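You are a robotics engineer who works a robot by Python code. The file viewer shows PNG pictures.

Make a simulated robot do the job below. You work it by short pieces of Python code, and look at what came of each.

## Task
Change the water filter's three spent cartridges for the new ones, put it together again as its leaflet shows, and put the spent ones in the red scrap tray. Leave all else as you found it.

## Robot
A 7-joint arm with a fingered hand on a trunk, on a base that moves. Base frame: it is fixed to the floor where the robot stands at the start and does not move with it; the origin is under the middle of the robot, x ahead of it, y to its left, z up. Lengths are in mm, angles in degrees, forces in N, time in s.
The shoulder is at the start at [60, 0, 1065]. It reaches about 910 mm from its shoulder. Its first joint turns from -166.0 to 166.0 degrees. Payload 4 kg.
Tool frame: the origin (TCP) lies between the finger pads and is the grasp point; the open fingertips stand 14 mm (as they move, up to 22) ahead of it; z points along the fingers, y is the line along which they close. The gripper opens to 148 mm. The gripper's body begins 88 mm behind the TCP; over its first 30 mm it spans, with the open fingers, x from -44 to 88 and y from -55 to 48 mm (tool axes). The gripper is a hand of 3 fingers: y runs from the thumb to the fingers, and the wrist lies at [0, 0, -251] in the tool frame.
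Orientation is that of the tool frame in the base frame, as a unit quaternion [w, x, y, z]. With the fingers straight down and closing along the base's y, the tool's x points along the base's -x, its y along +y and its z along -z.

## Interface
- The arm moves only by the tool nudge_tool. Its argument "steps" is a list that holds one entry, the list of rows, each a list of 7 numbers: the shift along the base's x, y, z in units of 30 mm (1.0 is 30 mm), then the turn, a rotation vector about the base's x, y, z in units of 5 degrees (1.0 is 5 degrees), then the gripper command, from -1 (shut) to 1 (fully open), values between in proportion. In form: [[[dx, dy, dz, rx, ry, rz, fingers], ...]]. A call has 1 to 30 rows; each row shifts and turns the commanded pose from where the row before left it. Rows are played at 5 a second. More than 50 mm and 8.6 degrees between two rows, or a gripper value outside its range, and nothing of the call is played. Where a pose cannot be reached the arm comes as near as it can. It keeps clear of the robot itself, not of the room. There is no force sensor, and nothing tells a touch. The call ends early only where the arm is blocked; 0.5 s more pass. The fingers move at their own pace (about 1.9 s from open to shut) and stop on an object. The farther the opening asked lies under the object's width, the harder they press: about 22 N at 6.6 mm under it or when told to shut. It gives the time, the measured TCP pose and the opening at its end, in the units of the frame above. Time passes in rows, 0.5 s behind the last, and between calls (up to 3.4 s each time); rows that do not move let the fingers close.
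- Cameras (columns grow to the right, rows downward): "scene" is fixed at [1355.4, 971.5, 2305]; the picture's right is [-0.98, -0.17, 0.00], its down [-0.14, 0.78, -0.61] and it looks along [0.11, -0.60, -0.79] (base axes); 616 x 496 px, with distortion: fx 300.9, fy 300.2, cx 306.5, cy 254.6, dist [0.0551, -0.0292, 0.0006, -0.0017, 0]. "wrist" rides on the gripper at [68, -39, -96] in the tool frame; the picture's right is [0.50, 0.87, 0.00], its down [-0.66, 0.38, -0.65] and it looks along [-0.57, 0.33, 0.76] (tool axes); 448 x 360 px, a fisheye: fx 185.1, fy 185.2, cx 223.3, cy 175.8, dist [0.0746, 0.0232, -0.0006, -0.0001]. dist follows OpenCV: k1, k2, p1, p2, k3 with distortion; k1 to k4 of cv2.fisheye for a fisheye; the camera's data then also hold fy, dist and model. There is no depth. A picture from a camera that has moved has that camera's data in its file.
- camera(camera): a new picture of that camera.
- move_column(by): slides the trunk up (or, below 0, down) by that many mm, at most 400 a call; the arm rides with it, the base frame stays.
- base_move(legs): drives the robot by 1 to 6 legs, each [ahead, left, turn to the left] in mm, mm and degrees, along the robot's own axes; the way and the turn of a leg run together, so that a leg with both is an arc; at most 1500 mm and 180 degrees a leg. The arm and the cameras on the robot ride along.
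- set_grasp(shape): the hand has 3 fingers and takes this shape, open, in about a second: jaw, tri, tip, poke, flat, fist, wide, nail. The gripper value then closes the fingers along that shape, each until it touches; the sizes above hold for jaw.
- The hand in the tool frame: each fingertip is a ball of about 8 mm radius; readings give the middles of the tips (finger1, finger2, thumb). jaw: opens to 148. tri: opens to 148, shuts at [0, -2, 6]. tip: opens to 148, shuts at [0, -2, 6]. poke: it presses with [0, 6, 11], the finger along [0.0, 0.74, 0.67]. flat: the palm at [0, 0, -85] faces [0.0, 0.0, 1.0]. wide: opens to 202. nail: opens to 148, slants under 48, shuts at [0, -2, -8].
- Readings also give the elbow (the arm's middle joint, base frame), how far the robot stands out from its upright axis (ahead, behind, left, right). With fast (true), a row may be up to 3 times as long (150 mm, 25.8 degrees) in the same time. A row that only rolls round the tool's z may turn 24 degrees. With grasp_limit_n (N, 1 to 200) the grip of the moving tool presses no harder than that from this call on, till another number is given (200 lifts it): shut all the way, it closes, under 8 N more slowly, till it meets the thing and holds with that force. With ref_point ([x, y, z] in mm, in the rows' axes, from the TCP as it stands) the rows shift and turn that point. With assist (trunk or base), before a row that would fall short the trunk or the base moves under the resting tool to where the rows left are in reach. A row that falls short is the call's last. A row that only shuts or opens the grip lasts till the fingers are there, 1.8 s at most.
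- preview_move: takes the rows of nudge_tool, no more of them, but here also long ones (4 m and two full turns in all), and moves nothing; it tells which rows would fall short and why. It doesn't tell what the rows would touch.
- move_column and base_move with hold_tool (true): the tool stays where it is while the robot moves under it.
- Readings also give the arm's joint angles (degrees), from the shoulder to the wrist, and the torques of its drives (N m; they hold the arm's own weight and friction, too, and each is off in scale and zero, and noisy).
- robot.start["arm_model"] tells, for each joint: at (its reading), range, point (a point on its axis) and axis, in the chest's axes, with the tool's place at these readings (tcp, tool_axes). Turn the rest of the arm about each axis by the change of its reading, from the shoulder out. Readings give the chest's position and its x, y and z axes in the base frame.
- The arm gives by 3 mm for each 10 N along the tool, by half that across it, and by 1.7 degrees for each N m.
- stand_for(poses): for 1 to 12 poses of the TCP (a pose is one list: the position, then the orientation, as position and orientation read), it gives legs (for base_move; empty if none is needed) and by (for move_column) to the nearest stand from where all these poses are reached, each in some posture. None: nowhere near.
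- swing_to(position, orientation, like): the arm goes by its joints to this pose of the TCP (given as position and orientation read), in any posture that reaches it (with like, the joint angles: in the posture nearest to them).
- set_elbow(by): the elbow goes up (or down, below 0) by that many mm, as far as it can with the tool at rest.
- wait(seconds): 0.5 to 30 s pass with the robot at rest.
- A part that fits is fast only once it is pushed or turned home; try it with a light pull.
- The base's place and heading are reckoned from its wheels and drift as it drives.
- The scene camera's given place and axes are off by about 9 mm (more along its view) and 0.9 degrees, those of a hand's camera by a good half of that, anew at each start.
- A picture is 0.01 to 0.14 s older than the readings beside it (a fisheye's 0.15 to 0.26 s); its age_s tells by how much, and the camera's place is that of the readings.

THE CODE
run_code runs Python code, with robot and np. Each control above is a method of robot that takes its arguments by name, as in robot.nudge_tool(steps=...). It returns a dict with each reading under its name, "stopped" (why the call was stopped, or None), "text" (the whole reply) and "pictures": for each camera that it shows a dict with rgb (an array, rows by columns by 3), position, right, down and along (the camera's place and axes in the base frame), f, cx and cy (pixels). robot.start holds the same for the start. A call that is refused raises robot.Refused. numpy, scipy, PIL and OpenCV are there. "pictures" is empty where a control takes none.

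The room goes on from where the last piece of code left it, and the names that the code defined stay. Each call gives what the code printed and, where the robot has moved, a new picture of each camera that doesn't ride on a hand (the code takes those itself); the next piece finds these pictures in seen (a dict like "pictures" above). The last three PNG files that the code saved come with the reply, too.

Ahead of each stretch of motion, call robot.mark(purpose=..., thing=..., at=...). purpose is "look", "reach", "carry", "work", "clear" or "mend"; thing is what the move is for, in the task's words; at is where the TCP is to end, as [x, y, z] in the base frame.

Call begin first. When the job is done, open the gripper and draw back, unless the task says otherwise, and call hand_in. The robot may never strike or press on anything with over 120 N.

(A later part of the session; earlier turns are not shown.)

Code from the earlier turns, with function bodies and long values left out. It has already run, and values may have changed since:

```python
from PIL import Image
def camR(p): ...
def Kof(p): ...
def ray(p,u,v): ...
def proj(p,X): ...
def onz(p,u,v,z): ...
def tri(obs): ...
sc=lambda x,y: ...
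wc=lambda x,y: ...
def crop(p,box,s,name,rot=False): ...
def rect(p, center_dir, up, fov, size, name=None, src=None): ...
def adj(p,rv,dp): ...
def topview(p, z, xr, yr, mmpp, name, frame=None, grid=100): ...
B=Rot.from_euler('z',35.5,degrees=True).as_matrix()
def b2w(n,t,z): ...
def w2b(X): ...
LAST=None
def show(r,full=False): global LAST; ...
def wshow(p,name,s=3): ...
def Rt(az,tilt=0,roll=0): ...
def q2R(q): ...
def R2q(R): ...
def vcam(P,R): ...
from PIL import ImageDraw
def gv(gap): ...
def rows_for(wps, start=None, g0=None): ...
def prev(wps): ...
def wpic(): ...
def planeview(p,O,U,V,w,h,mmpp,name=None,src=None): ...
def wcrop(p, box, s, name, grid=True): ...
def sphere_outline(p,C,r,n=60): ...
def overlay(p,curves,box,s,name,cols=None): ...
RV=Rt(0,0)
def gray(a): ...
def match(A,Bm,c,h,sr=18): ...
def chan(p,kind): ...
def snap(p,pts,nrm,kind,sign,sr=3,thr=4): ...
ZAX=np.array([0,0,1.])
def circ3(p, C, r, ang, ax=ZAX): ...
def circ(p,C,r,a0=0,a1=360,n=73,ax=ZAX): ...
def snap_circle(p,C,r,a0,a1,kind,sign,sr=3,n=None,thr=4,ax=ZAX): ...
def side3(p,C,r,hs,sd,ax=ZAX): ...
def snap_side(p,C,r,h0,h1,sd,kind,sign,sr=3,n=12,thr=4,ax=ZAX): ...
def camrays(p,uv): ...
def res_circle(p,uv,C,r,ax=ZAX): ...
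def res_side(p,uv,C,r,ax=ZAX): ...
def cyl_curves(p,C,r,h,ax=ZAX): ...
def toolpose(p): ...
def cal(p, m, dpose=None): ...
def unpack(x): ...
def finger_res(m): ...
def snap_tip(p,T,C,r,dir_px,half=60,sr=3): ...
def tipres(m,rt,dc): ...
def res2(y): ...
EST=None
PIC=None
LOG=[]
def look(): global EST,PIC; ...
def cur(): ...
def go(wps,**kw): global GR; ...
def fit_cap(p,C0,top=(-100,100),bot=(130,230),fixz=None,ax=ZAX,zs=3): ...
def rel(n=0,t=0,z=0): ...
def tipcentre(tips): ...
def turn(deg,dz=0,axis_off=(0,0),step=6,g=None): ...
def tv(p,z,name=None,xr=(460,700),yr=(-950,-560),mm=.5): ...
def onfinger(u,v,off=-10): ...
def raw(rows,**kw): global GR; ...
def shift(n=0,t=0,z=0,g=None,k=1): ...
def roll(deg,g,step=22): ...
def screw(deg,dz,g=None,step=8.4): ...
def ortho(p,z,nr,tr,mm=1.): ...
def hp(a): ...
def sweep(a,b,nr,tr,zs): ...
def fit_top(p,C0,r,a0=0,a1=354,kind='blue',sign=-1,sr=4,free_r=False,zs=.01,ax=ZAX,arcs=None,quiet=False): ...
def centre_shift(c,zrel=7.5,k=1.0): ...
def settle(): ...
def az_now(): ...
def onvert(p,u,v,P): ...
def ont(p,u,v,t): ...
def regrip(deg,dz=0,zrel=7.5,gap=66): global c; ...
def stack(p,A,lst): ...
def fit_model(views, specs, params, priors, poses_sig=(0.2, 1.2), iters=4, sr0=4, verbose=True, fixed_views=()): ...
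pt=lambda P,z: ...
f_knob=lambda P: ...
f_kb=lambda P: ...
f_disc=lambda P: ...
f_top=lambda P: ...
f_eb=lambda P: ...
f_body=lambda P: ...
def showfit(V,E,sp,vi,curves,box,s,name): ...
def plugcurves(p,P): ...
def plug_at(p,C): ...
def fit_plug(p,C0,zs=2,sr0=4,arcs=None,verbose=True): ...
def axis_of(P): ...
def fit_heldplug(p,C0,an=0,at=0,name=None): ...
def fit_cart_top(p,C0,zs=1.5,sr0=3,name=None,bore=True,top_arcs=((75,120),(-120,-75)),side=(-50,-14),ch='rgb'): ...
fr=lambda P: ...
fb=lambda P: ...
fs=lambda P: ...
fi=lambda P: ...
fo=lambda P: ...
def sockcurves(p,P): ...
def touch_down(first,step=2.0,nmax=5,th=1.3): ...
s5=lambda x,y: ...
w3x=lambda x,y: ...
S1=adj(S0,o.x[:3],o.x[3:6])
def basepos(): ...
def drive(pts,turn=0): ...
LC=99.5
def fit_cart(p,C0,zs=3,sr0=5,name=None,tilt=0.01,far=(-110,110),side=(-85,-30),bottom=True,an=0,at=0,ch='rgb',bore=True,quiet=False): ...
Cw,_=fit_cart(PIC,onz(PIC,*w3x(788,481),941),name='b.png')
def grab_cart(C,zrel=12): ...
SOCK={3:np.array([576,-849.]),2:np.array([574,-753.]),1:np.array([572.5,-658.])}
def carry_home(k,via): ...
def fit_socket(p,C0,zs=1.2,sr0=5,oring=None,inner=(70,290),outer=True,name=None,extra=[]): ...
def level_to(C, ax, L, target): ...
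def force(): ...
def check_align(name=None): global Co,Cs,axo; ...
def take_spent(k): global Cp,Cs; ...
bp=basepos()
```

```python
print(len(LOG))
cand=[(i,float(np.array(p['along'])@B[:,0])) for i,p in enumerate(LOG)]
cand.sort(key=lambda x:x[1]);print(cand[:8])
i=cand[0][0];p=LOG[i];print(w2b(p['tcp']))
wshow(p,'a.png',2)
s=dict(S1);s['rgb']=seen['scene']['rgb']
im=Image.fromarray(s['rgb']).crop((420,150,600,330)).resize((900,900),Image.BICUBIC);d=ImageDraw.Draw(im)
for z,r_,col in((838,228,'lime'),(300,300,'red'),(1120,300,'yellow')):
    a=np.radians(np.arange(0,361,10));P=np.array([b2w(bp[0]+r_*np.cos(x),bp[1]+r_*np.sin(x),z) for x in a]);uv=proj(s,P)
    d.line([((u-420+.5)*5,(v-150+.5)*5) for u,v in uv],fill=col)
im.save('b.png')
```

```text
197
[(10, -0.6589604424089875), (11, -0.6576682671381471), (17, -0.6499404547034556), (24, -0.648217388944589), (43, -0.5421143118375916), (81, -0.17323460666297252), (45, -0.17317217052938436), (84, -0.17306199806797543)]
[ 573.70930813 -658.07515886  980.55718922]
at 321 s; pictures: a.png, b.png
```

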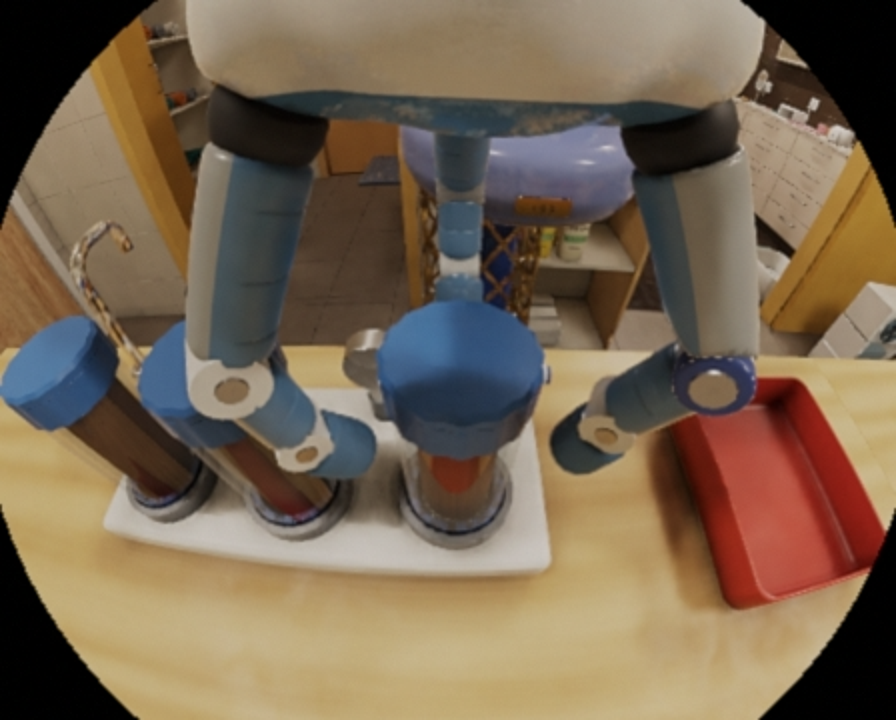

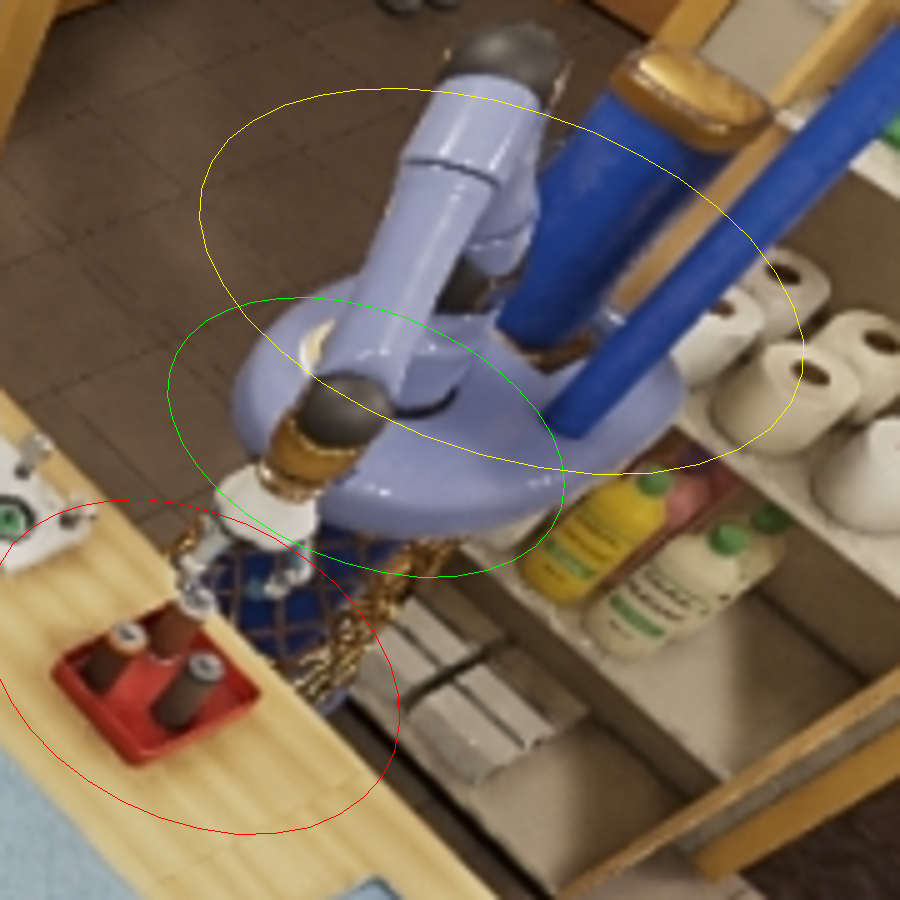

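```python
p=LOG[10]
w2x=lambda x,y:(448-(x+.5)/2-.5,360-(y+.5)/2-.5)
for xy in [(520,224),(543,208),(560,222),(630,185),(403,140),(420,190),(530,300),(425,280)]:
    o,d=ray(p,*w2x(*xy));o=w2b(o);d=w2b(d)
    print(xy,[ (o+d*(n-o[0])/d[0]).round(0).tolist() for n in (300,250,200,65)])
im=Image.fromarray(s['rgb']).crop((420,150,600,330)).resize((900,900),Image.BICUBIC);d=ImageDraw.Draw(im)
for z,r_,col,c0 in((900,200,'lime',0),(950,200,'red',0),(1000,200,'yellow',0)):
    a=np.radians(np.arange(0,361,10));P=np.array([b2w(bp[0]+c0+r_*np.cos(x),bp[1]+r_*np.sin(x),z) for x in a]);uv=proj(s,P)
    d.line([((u-420+.5)*5,(v-150+.5)*5) for u,v in uv],fill=col)
im.save('b.png')
```

```text
(520, 224) [[300.0, -586.0, 899.0], [250.0, -575.0, 874.0], [200.0, -564.0, 849.0], [65.0, -534.0, 781.0]]
(543, 208) [[300.0, -564.0, 918.0], [250.0, -550.0, 896.0], [200.0, -536.0, 873.0], [65.0, -498.0, 813.0]]
(560, 222) [[300.0, -543.0, 903.0], [250.0, -526.0, 879.0], [200.0, -509.0, 854.0], [65.0, -463.0, 788.0]]
(630, 185) [[300.0, -478.0, 951.0], [250.0, -451.0, 934.0], [200.0, -425.0, 916.0], [65.0, -353.0, 868.0]]
(403, 140) [[300.0, -701.0, 984.0], [250.0, -707.0, 971.0], [200.0, -712.0, 958.0], [65.0, -727.0, 923.0]]
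(420, 190) [[300.0, -688.0, 935.0], [250.0, -691.0, 915.0], [200.0, -695.0, 895.0], [65.0, -704.0, 840.0]]
(530, 300) [[300.0, -560.0, 798.0], [250.0, -545.0, 758.0], [200.0, -530.0, 719.0], [65.0, -491.0, 612.0]]
(425, 280) [[300.0, -686.0, 826.0], [250.0, -690.0, 790.0], [200.0, -693.0, 755.0], [65.0, -702.0, 659.0]]
at 321 s; pictures: b.png
```

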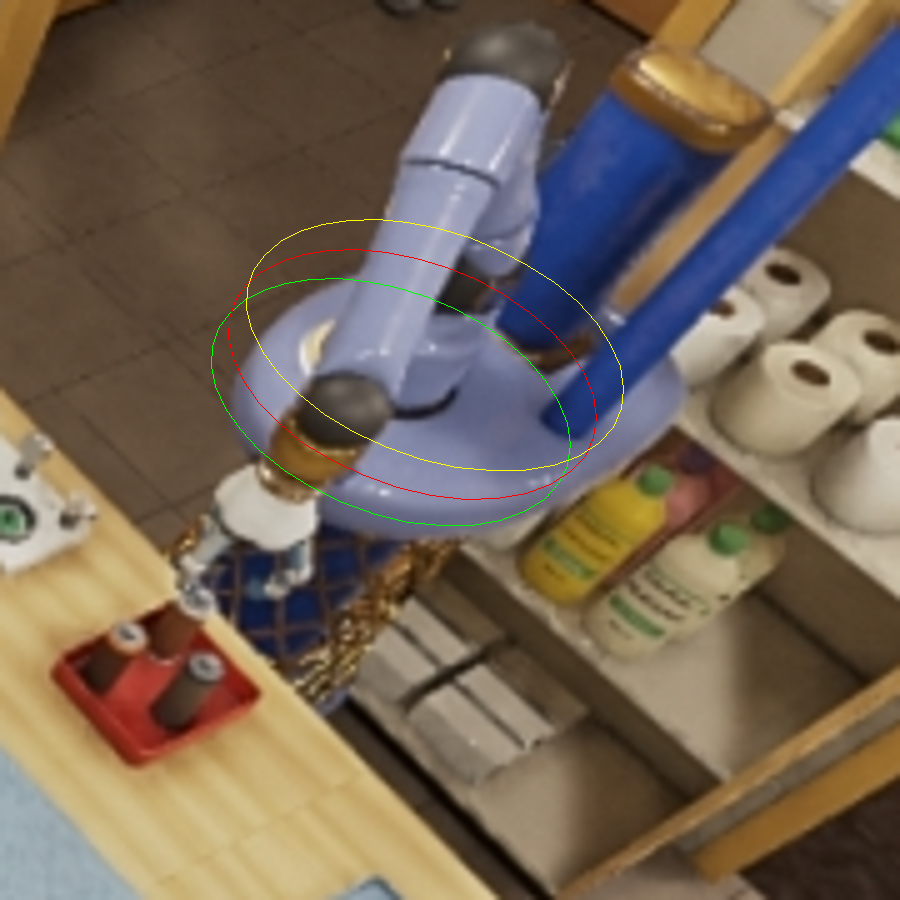

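```python
robot.mark(purpose="reach",thing="new white cartridge",at=list(map(float,Cw-ZAX*12)))
r=drive([(72,-156),(198,25)])
wshow(PIC,'a.png',2)
s['rgb']=robot.camera(camera='scene')['pictures']['scene']['rgb']
```

```text
t 325.9 pos(b) [ 643.1  168.1 1005.6] gap 57.9 J [10.0, 25.2, 36.2, 112.6, -19.8, 48.3, -22.2] stop None
  base [195.4  23.1] 36.5
  est [ 643.3  168.3 1006.5] diff [0.4 0.5 1.8] ori vs RV [-0.13 -0.03  0.11] dR [ 0.06  0.01 -0.02]
at 326 s; pictures: scene, a.png
```

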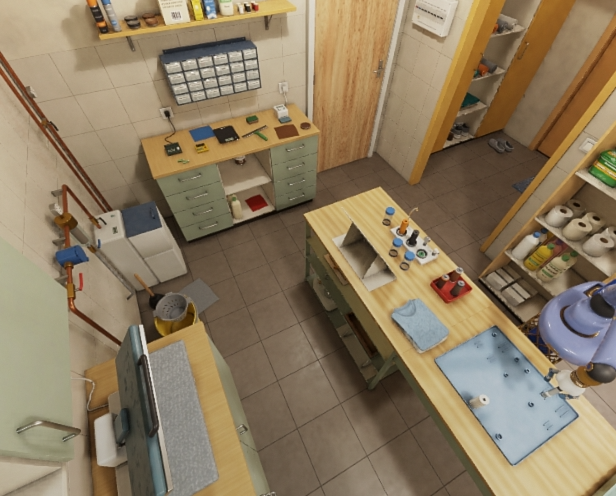

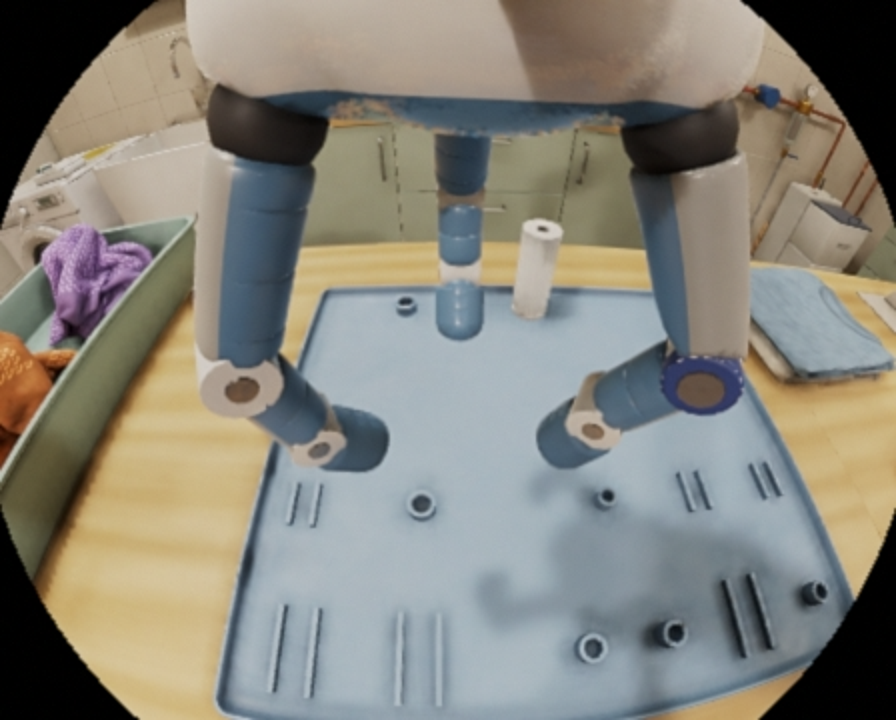

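```python
print(w2b(onz(PIC,*w2x(542,229),940)), w2b(onz(PIC,*w2x(529,320),841)))
C=onz(PIC,*w2x(542,229),940)
C,ax=fit_cart(PIC,C,zs=1,sr0=4,name='a.png',side=(-85,-20),bore=False)
```

```text
[879.40022108  84.65543612 940.        ] [861.3657399   85.15362023 841.        ]
cart top [882.4  83.5 940.1] rel [239.  -84.8 -66.5] tilt -0.0 0.0 bottom rel [ 239.   -84.8 -166. ] [36, 12, 12, 21]
at 326 s; pictures: a.png
```

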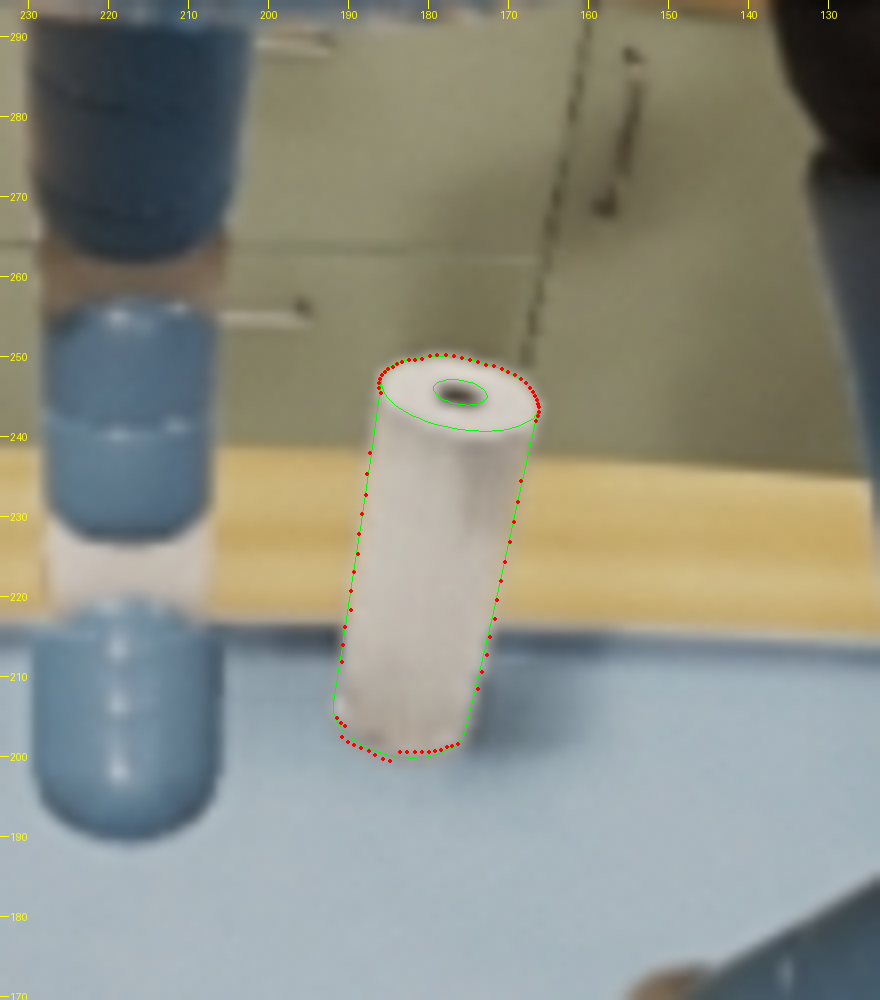

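```python
Cw=C
robot.mark(purpose="reach",thing="new white cartridge",at=list(map(float,Cw-ZAX*12)))
b=w2b(Cw)
go([(b2w(b[0]-35,b[1]+12,996),RV,gv(58),35),(b2w(b[0],b[1],984),RV,gv(58),20)]);settle()
C,ax=fit_cart(PIC,Cw,zs=2,sr0=5,name='a.png',side=(-85,-25))
```

```text
t 328.2 pos(b) [881.6  82.9 985.3] gap 58.2 J [5.8, 62.5, 28.0, 46.1, -25.5, 76.0, -44.5] stop None
  tq [-0.43, -19.65, 1.85, -5.13, -0.11, 0.02, 0.0] tips [[31.8, 18.9, 6.0], [-32.2, 17.2, 6.0], [0.6, -37.0, 5.7]]
  est [881.8  82.6 985. ] diff [ 0.5 -0.4 -0.6] ori vs RV [-0.04  0.14  0.13] dR [-0.21  0.08  0.04]
t 328.7 pos(b) [882.   82.7 984.9] gap 58.2 J [5.9, 62.2, 28.0, 46.7, -25.5, 75.6, -44.4] stop None
  tq [-0.16, -19.71, 2.1, -5.2, -0.03, -0.02, -0.02]
  est [882.1  83.3 984.5] diff [ 0.3  1.3 -0.8] ori vs RV [-0.12 -0.03  0.12] dR [ 0.08 -0.   -0.  ]
cart top [879.3  83.9 941. ] rel [ -2.9   0.5 -43.5] tilt -0.0 0.0 bottom rel [  -2.9    0.5 -143. ] [36, 12, 12, 26, 21]
at 329 s; pictures: scene, a.png
```

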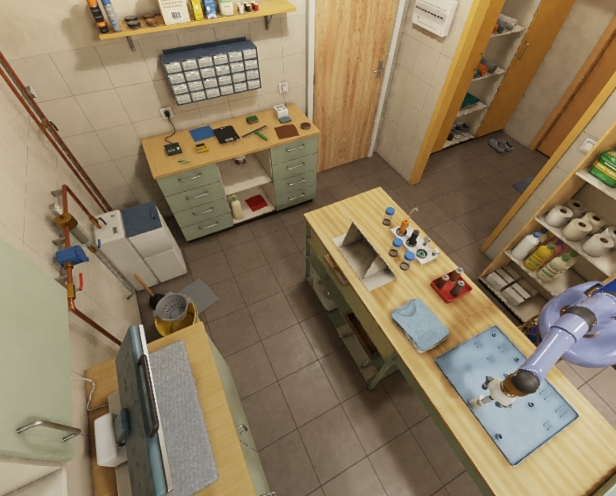

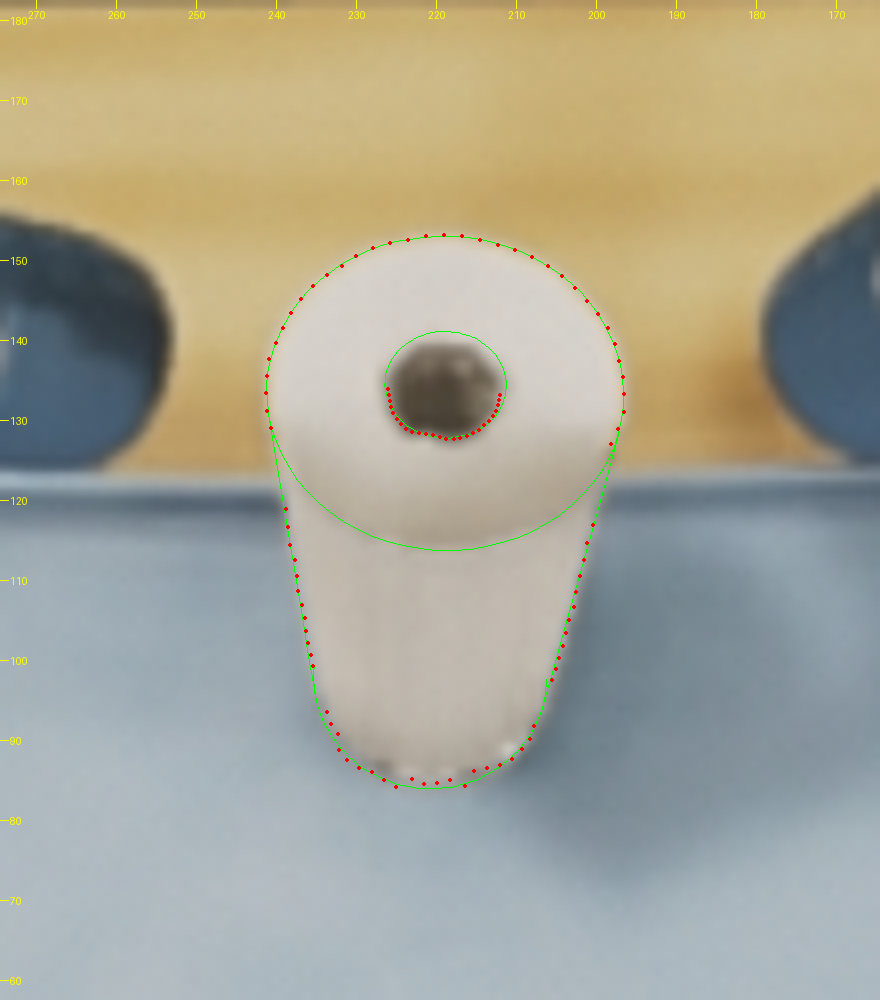

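```python
Cw=C
C,ax=grab_cart(Cw)
wshow(PIC,'b.png',2)
```

```text
t 330.7 pos(b) [880.6  84.2 928.8] gap 58.1 J [5.9, 65.6, 26.7, 49.7, -26.1, 69.2, -43.5] stop None
  tq [-0.41, -19.08, 2.12, -5.61, -0.02, 0.11, -0.03] tips [[31.8, 18.9, 6.0], [-32.2, 17.2, 6.0], [0.6, -37.0, 5.7]]
  est [881.   84.4 928.8] diff [0.9 0.5 0. ] ori vs RV [-0.12 -0.07  0.13] dR [ 0.07 -0.07  0.04]
t 331.2 pos(b) [880.5  84.3 928.7] gap 58.0 J [5.9, 65.6, 26.7, 49.8, -26.1, 69.2, -43.5] stop None
  tq [-0.24, -19.55, 2.22, -5.36, -0.02, 0.04, -0.04]
  est [880.9  84.5 928.7] diff [0.9 0.5 0. ] ori vs RV [-0.12 -0.07  0.14] dR [ 0.07 -0.07  0.04]
cart top [879.1  83.9 939.5] rel [-1.8 -0.6 10.7] tilt -0.0 0.0 bottom rel [ -1.8  -0.6 -88.8] [36, 12, 12, 26, 21]
t 332.9 pos(b) [879.3  83.8 928.3] gap 33.2 J [6.1, 65.3, 26.7, 50.4, -26.1, 68.9, -43.4] stop None
  tq [-0.1, -19.62, 2.28, -5.49, -0.03, 0.05, -0.03] tips [[19.8, 12.2, 5.3], [-20.6, 12.2, 4.7], [0.2, -23.0, 6.1]]
  est [879.5  83.5 928.3] diff [ 0.3 -0.8 -0. ] ori vs RV [-0.12 -0.01  0.13] dR [0.07 0.05 0.02]
t 333.4 pos(b) [879.3  83.8 928.4] gap 33.4 J [6.1, 65.3, 26.7, 50.4, -26.1, 68.9, -43.4] stop None
  tq [-0.1, -19.7, 2.24, -5.42, -0.01, 0.04, -0.05]
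  est [879.5  83.5 928.3] diff [ 0.3 -0.8 -0.1] ori vs RV [-0.12 -0.01  0.13] dR [0.08 0.05 0.02]
cart top [880.6  83.2 940.9] rel [ 1.1 -0.3 12.6] tilt -1.38 -0.13 bottom rel [  3.5  -0.1 -86.9] [31, 11, 12, 26, 21]
[[19.8, 12.2, 5.3], [-20.6, 12.2, 4.7], [-0.2, -23.1, 4.9]]
at 333 s; pictures: scene, a.png, b.png
```

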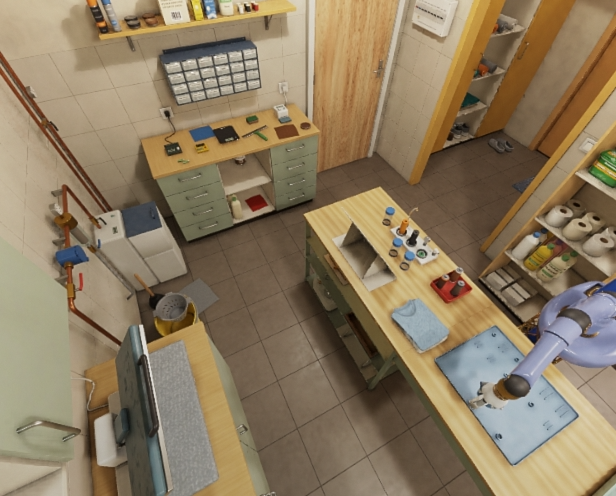

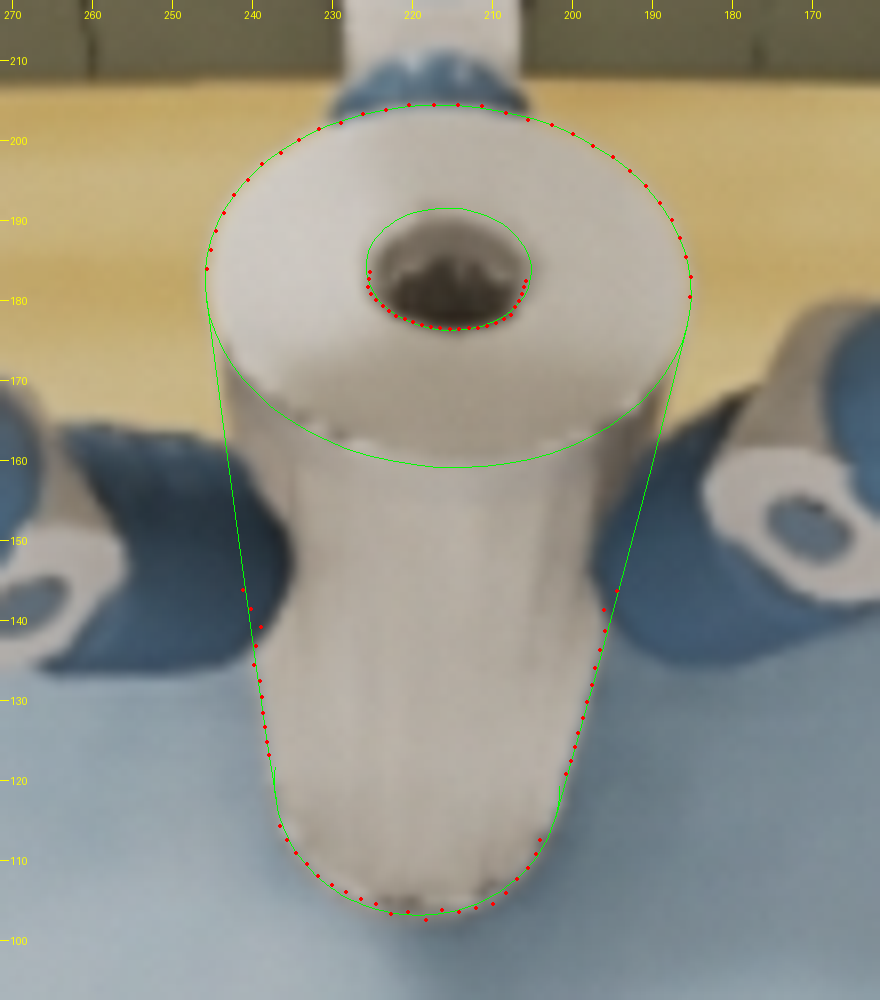

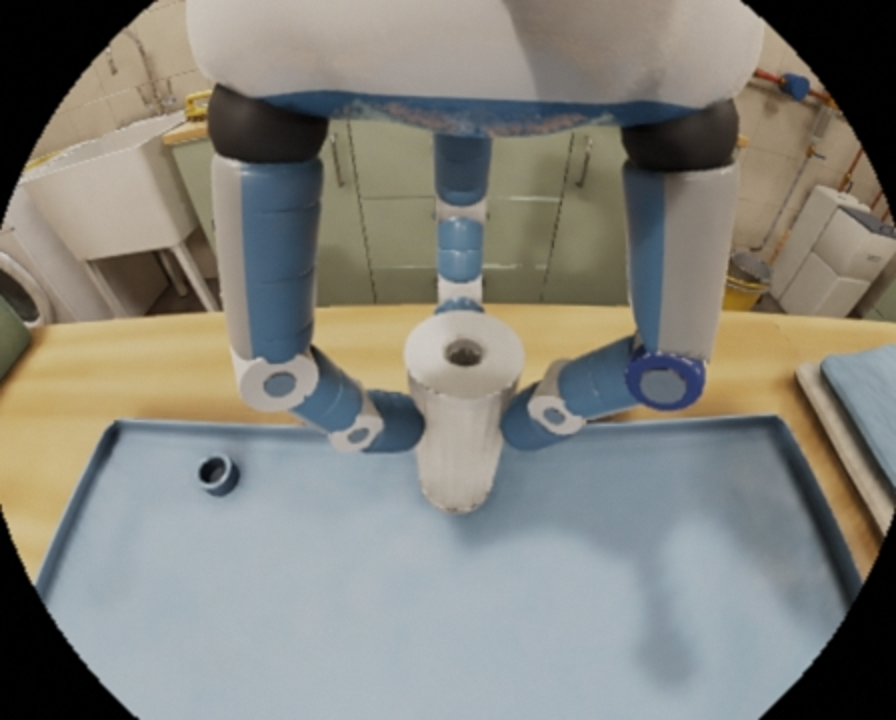

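```python
RELC=C-EST[0]
robot.mark(purpose="carry",thing="new white cartridge to the first socket",at=list(map(float,b2w(*SOCK[1],955))))
r=carry_home(1,[(70,-166)])
Co,axo=fit_cart(PIC,EST[0]+RELC,zs=2,sr0=3,tilt=3,side=(-75,-45),far=(-95,95),name='a.png')
wshow(PIC,'b.png',3)
```

```text
t 336.7 pos(b) [ 704.1  -28.6 1093.8] gap 33.3 J [34.5, 22.5, 34.6, 97.9, -14.1, 63.7, -54.8] stop None
  tq [-0.66, -11.24, 1.37, -6.1, -0.12, 0.08, 0.0] tips [[19.8, 12.2, 5.3], [-20.6, 12.2, 4.7], [-0.1, -22.2, 5.9]]
  est [ 703.8  -28.6 1094. ] diff [-0.6 -0.1  0.4] ori vs RV [-0.03 -0.2   0.13] dR [-0.01  0.11  0.03]
t 341.8 pos(b) [ 583.1 -667.6 1093.5] gap 33.7 J [34.3, 22.7, 34.6, 97.7, -14.2, 64.0, -54.7] stop None
  base [  73.7 -622.3] 36.9
  est [ 583.4 -667.9 1093.1] diff [ 0.6 -0.5 -0.7] ori vs RV [-0.07 -0.08  0.49] dR [-0.01  0.04 -0.17]
t 342.3 pos(b) [ 583.2 -667.2 1093.5] gap 33.7 J [34.3, 22.7, 34.6, 97.7, -14.2, 64.0, -54.7] stop None
  tq [-0.17, -11.57, 1.6, -5.8, -0.01, 0.06, -0.02]
  est [ 583.5 -667.4 1093.1] diff [ 0.6 -0.4 -0.7] ori vs RV [-0.12 -0.05  0.49] dR [ 0.07 -0.02 -0.17]
cart top [ 585.  -666.2 1106.1] rel [ 1.5  1.2 12.9] tilt -0.8 1.23 bottom rel [  2.9  -1.  -86.5] [31, 12, 12, 26, 21]
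at 342 s; pictures: scene, a.png, b.png
```

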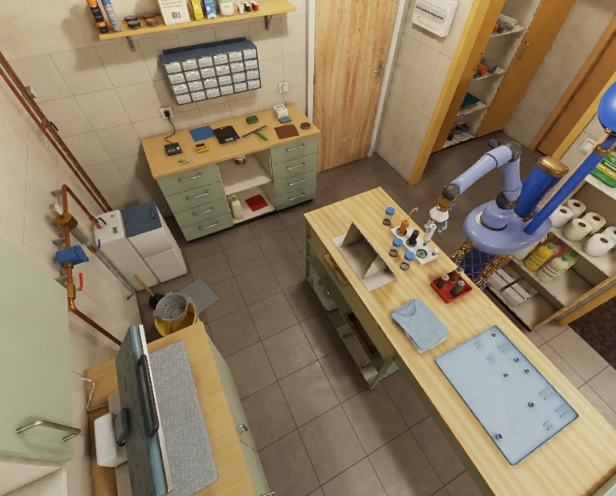

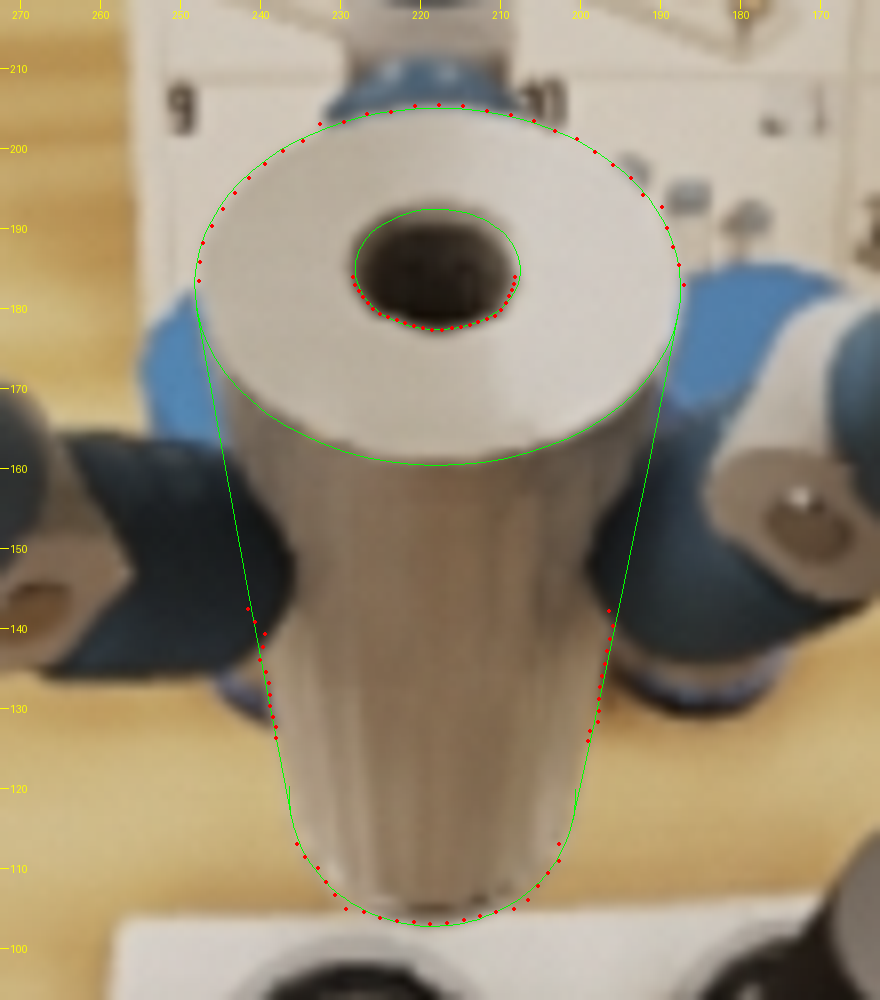

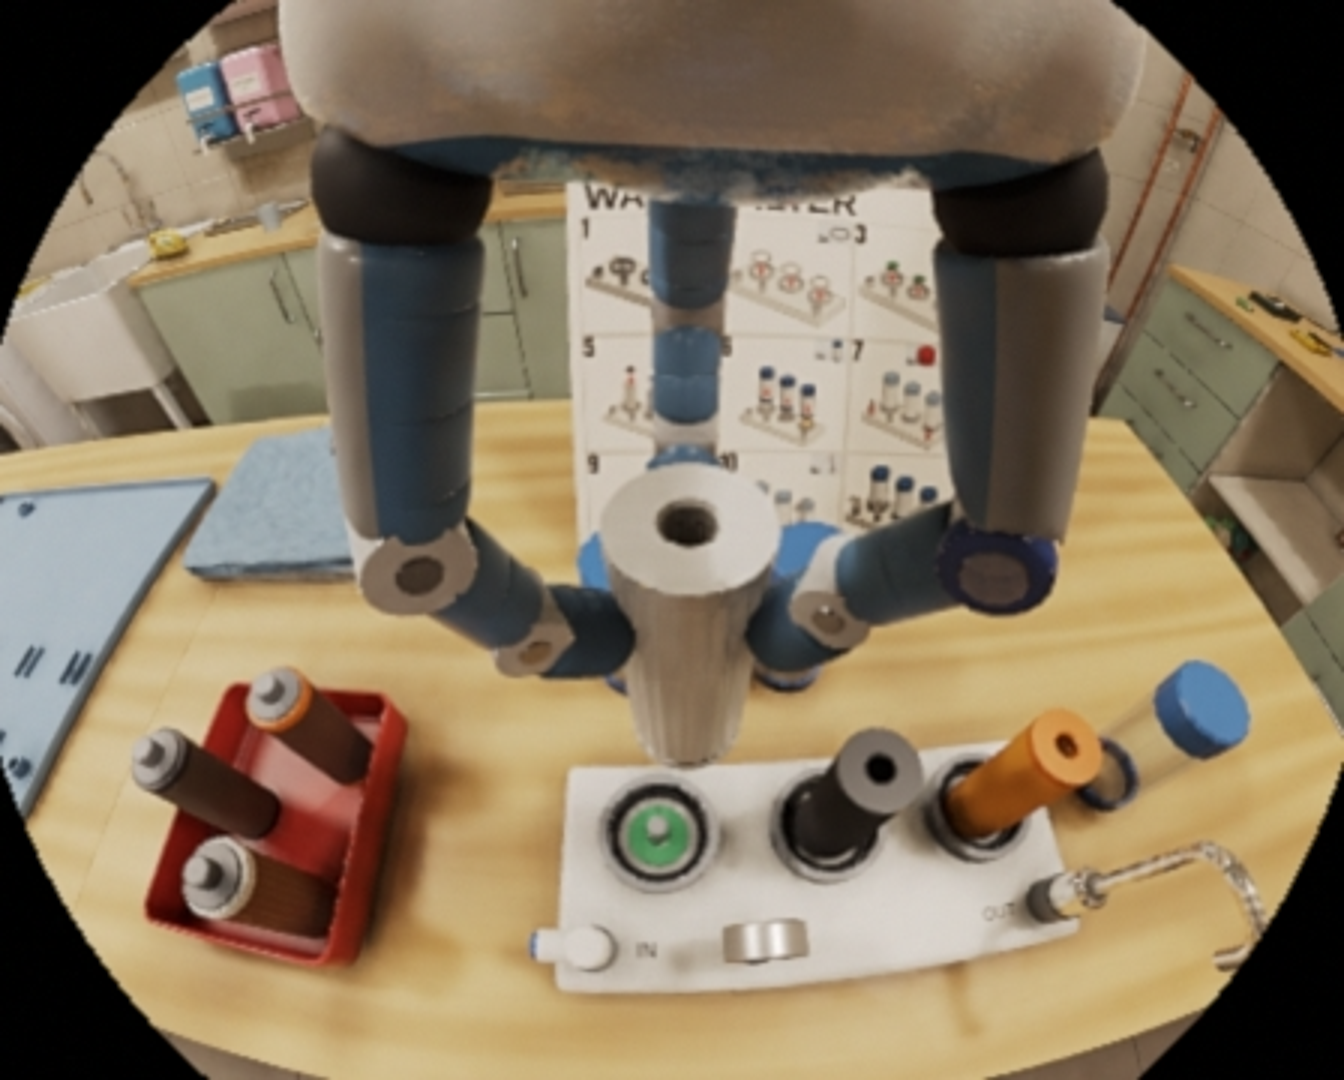

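```python
RELC=Co-EST[0]
C0=onz(PIC,*w3x(659,833),877.4);print(w2b(C0))
Cs=fit_socket(PIC,C0,sr0=4,inner=(0,354),name='a.png')
for nm,xy in (('orange',(264,688)),('black',(146,752)),('white',(199,872))):
    print(nm,w2b(onz(PIC,*w3x(*xy),953.5)).round(1))
for nm,xy in (('2',(881,768)),('3',(1067,745))):
    print(nm,w2b(onz(PIC,*w3x(*xy),967.5)).round(1))
PHI=PIC
```

```text
[ 575.22247483 -656.85373501  877.4       ]
socket [ 576.9 -656.   874.9] rel [  -6.6   11.4 -218.2] [59, 6, 4, 10]
orange [ 612.5 -448.8  953.5]
black [ 566.9 -386.9  953.5]
white [ 516.4 -451.3  953.5]
2 [ 579.2 -750.8  967.5]
3 [ 581.8 -846.   967.5]
at 342 s; pictures: a.png
```

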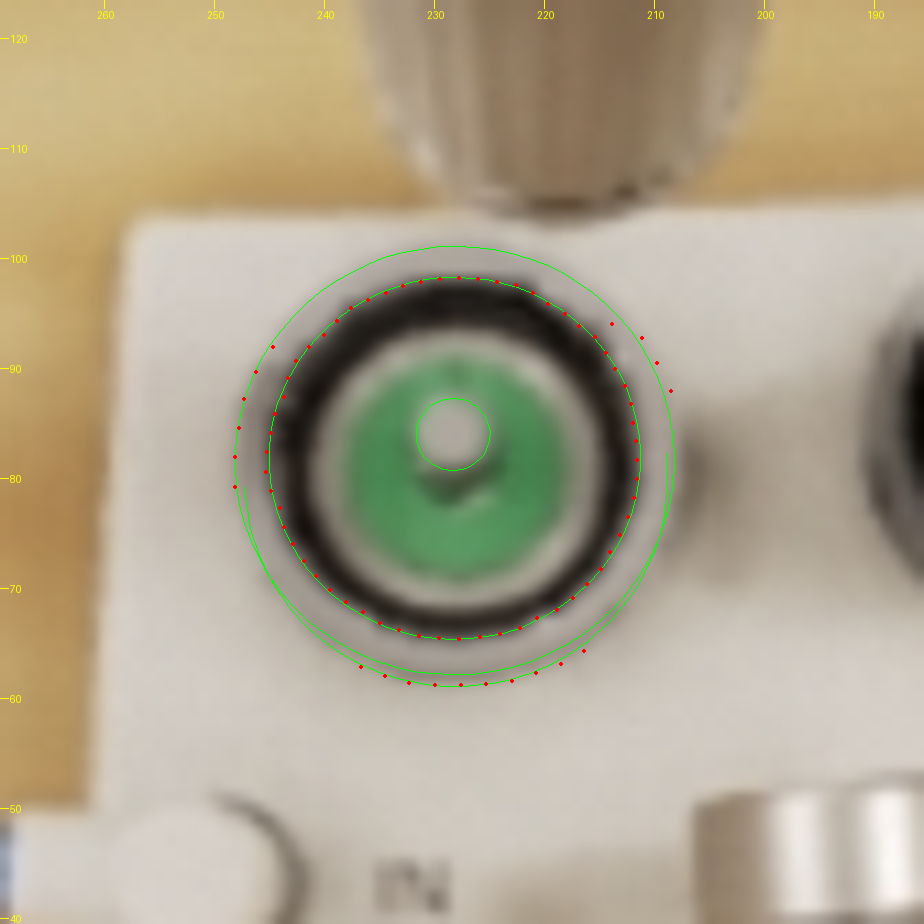

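```python
Cs=b2w(576.4,-656.2,877.4)
P,R=level_to(Co,axo,LC,Cs+ZAX*(898-877.4))
print(w2b(P))
go([(P+ZAX*30,R,None,28),(P,R,None,12)]);settle()
d=check_align('a.png')
```

```text
[ 574.68390871 -657.10907923  984.5701613 ]
t 344.7 pos(b) [ 573.6 -657.2  983.7] gap 33.3 J [31.0, 31.0, 30.7, 107.0, -19.0, 47.9, -50.1] stop None
  tq [-0.32, -12.68, 1.89, -4.87, -0.01, 0.09, -0.03] tips [[19.8, 13.5, 4.5], [-20.0, 12.5, 5.0], [-0.1, -22.2, 5.9]]
  est [ 573.5 -657.6  983.2] diff [-0.1 -0.7 -1.1] ori vs RV [1.26 0.56 0.53] dR [-0.07  0.06 -0.09]
t 345.2 pos(b) [ 573.6 -657.2  983.8] gap 33.3 J [31.0, 31.0, 30.7, 107.0, -19.0, 47.9, -50.1] stop None
  tq [-0.23, -12.74, 1.89, -4.84, 0.01, 0.07, -0.03]
  est [ 573.6 -657.6  983.3] diff [ 0.  -0.8 -1.1] ori vs RV [1.26 0.56 0.53] dR [-0.07  0.06 -0.09]
cart top [ 575.5 -657.3  996. ] rel [ 1.9  0.3 12.8] tilt 0.18 -0.76 bottom rel [  1.6   1.6 -86.7] [31, 11, 12, 26, 21]
socket [ 576.2 -655.5  878.5] rel [   2.7    2.1 -104.8] [36, 6, 5, 10]
offset [  1.05   0.48 -18.1 ]
at 345 s; pictures: scene, a.png
```

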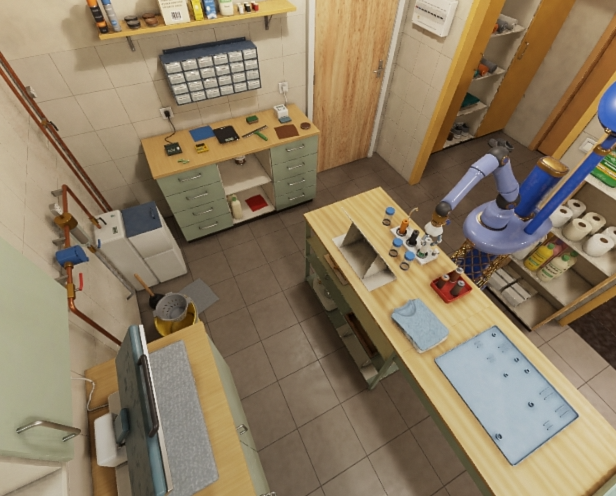

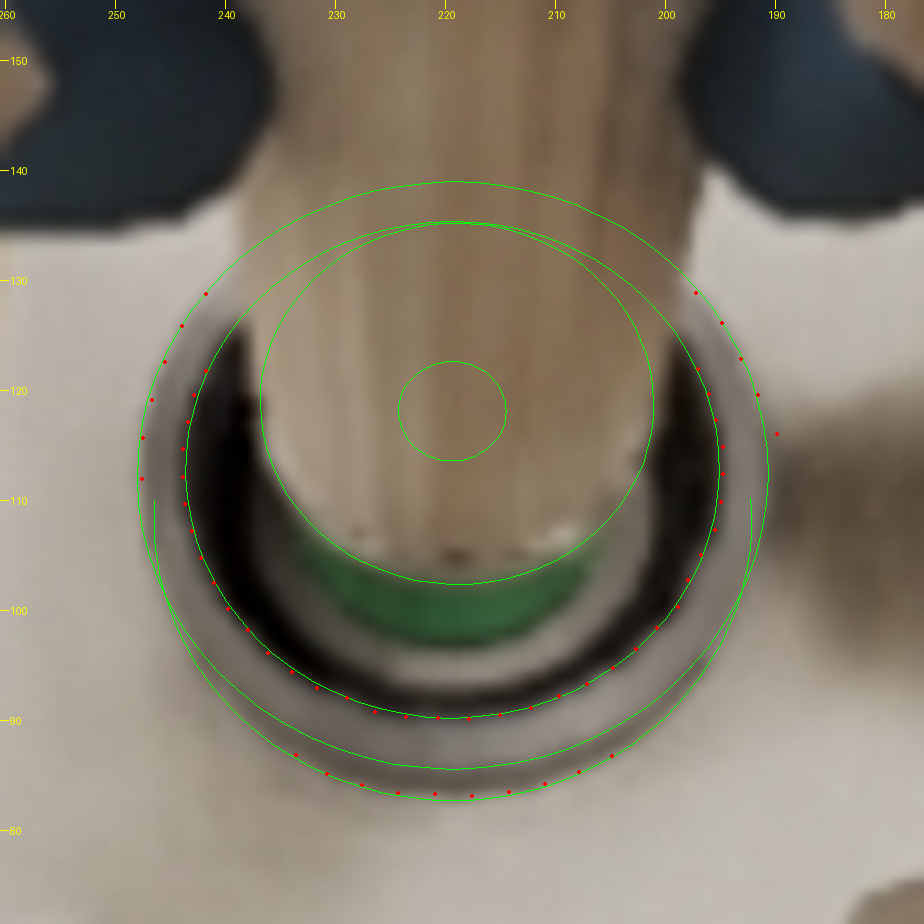

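```python
RELC=Co-EST[0];T0=LAST['joint torques']
raw(shift(1.1,.3,-3)+shift(0,0,-9,None,3));settle();print('F',force())
d=check_align('a.png')
```

```text
t 346.5 pos(b) [ 574.5 -658.4  973.3] gap 33.4 J [30.6, 32.4, 30.0, 107.0, -19.7, 46.7, -49.8] stop None
  tq [0.64, -13.53, 1.72, -4.73, -0.13, -0.05, -0.06] tips [[19.4, 12.2, 5.1], [-18.6, 12.7, 4.4], [-0.1, -22.2, 5.9]]
  est [ 574.9 -658.7  972.7] diff [ 0.9 -0.6 -1.1] ori vs RV [1.4  0.63 0.43] dR [-0.11  0.14 -0.06]
t 347.0 pos(b) [ 574.5 -658.4  973.3] gap 33.3 J [30.6, 32.4, 30.0, 107.0, -19.7, 46.7, -49.8] stop None
  tq [0.12, -13.08, 1.58, -5.1, -0.18, 0.02, -0.03]
  est [ 575.  -658.7  972.8] diff [ 0.9 -0.6 -1. ] ori vs RV [1.4  0.64 0.43] dR [-0.11  0.14 -0.06]
F -0.8
cart top [ 576.3 -658.8  985.8] rel [ 1.3 -0.  13. ] tilt -0.01 -1.86 bottom rel [  1.3   3.2 -86.4] [31, 10, 12, 26, 21]
socket [ 576.  -655.4  878.9] rel [  1.    3.3 -93.8] [36, 6, 4, 10]
offset [-0.34  0.12 -7.43]
at 347 s; pictures: scene, a.png
```

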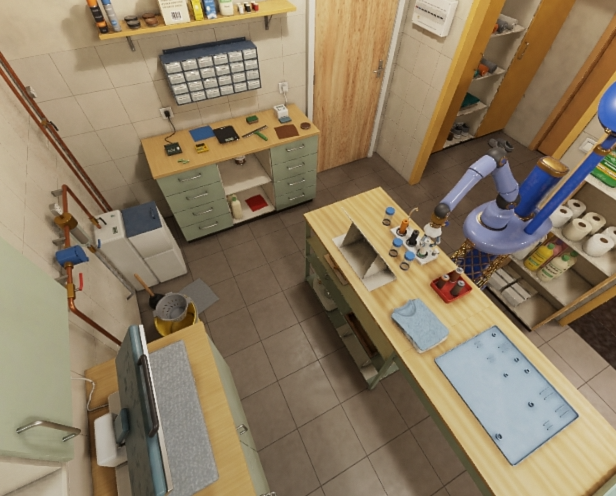

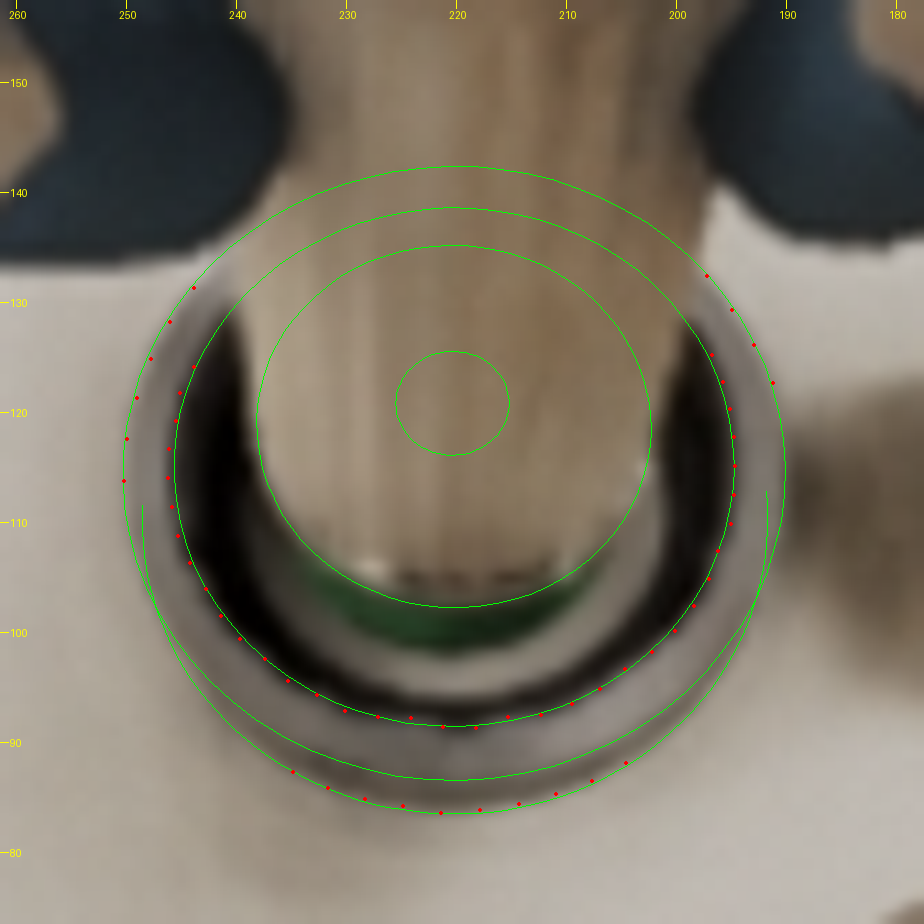

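```python
RELC=Co-EST[0]
raw(shift(0,1.8,-4)+shift(0,0,-9,None,3));settle();print('F',force())
d=check_align('a.png')
```

```text
t 348.3 pos(b) [ 575.3 -657.2  959.3] gap 33.4 J [29.4, 33.8, 29.1, 107.4, -20.7, 45.0, -48.5] stop None
  tq [-0.86, -13.6, 2.2, -4.65, 0.06, -0.17, -0.01] tips [[19.4, 12.2, 5.1], [-19.8, 12.3, 5.2], [-0.1, -22.2, 5.9]]
  est [ 575.6 -656.4  959.4] diff [0.4 1.4 0.2] ori vs RV [1.22 0.73 0.42] dR [ 0.11 -0.04  0.15]
t 348.8 pos(b) [ 575.4 -657.1  959.3] gap 33.4 J [29.3, 33.8, 29.1, 107.4, -20.8, 45.0, -48.5] stop None
  tq [-0.56, -13.36, 2.33, -4.91, 0.11, -0.2, -0.04]
  est [ 575.6 -656.4  959.4] diff [0.4 1.3 0.2] ori vs RV [1.2  0.73 0.49] dR [ 0.08 -0.05  0.06]
F -0.7
cart top [ 577.3 -656.   972.3] rel [ 1.7  0.4 12.9] tilt 0.92 -0.11 bottom rel [  0.1   0.6 -86.6] [31, 12, 12, 26, 21]
socket [ 576.  -656.3  878.7] rel [  0.4   0.1 -80.7] [36, 4, 3, 10]
offset [ 0.32 -0.49  5.91]
at 349 s; pictures: scene, a.png
```

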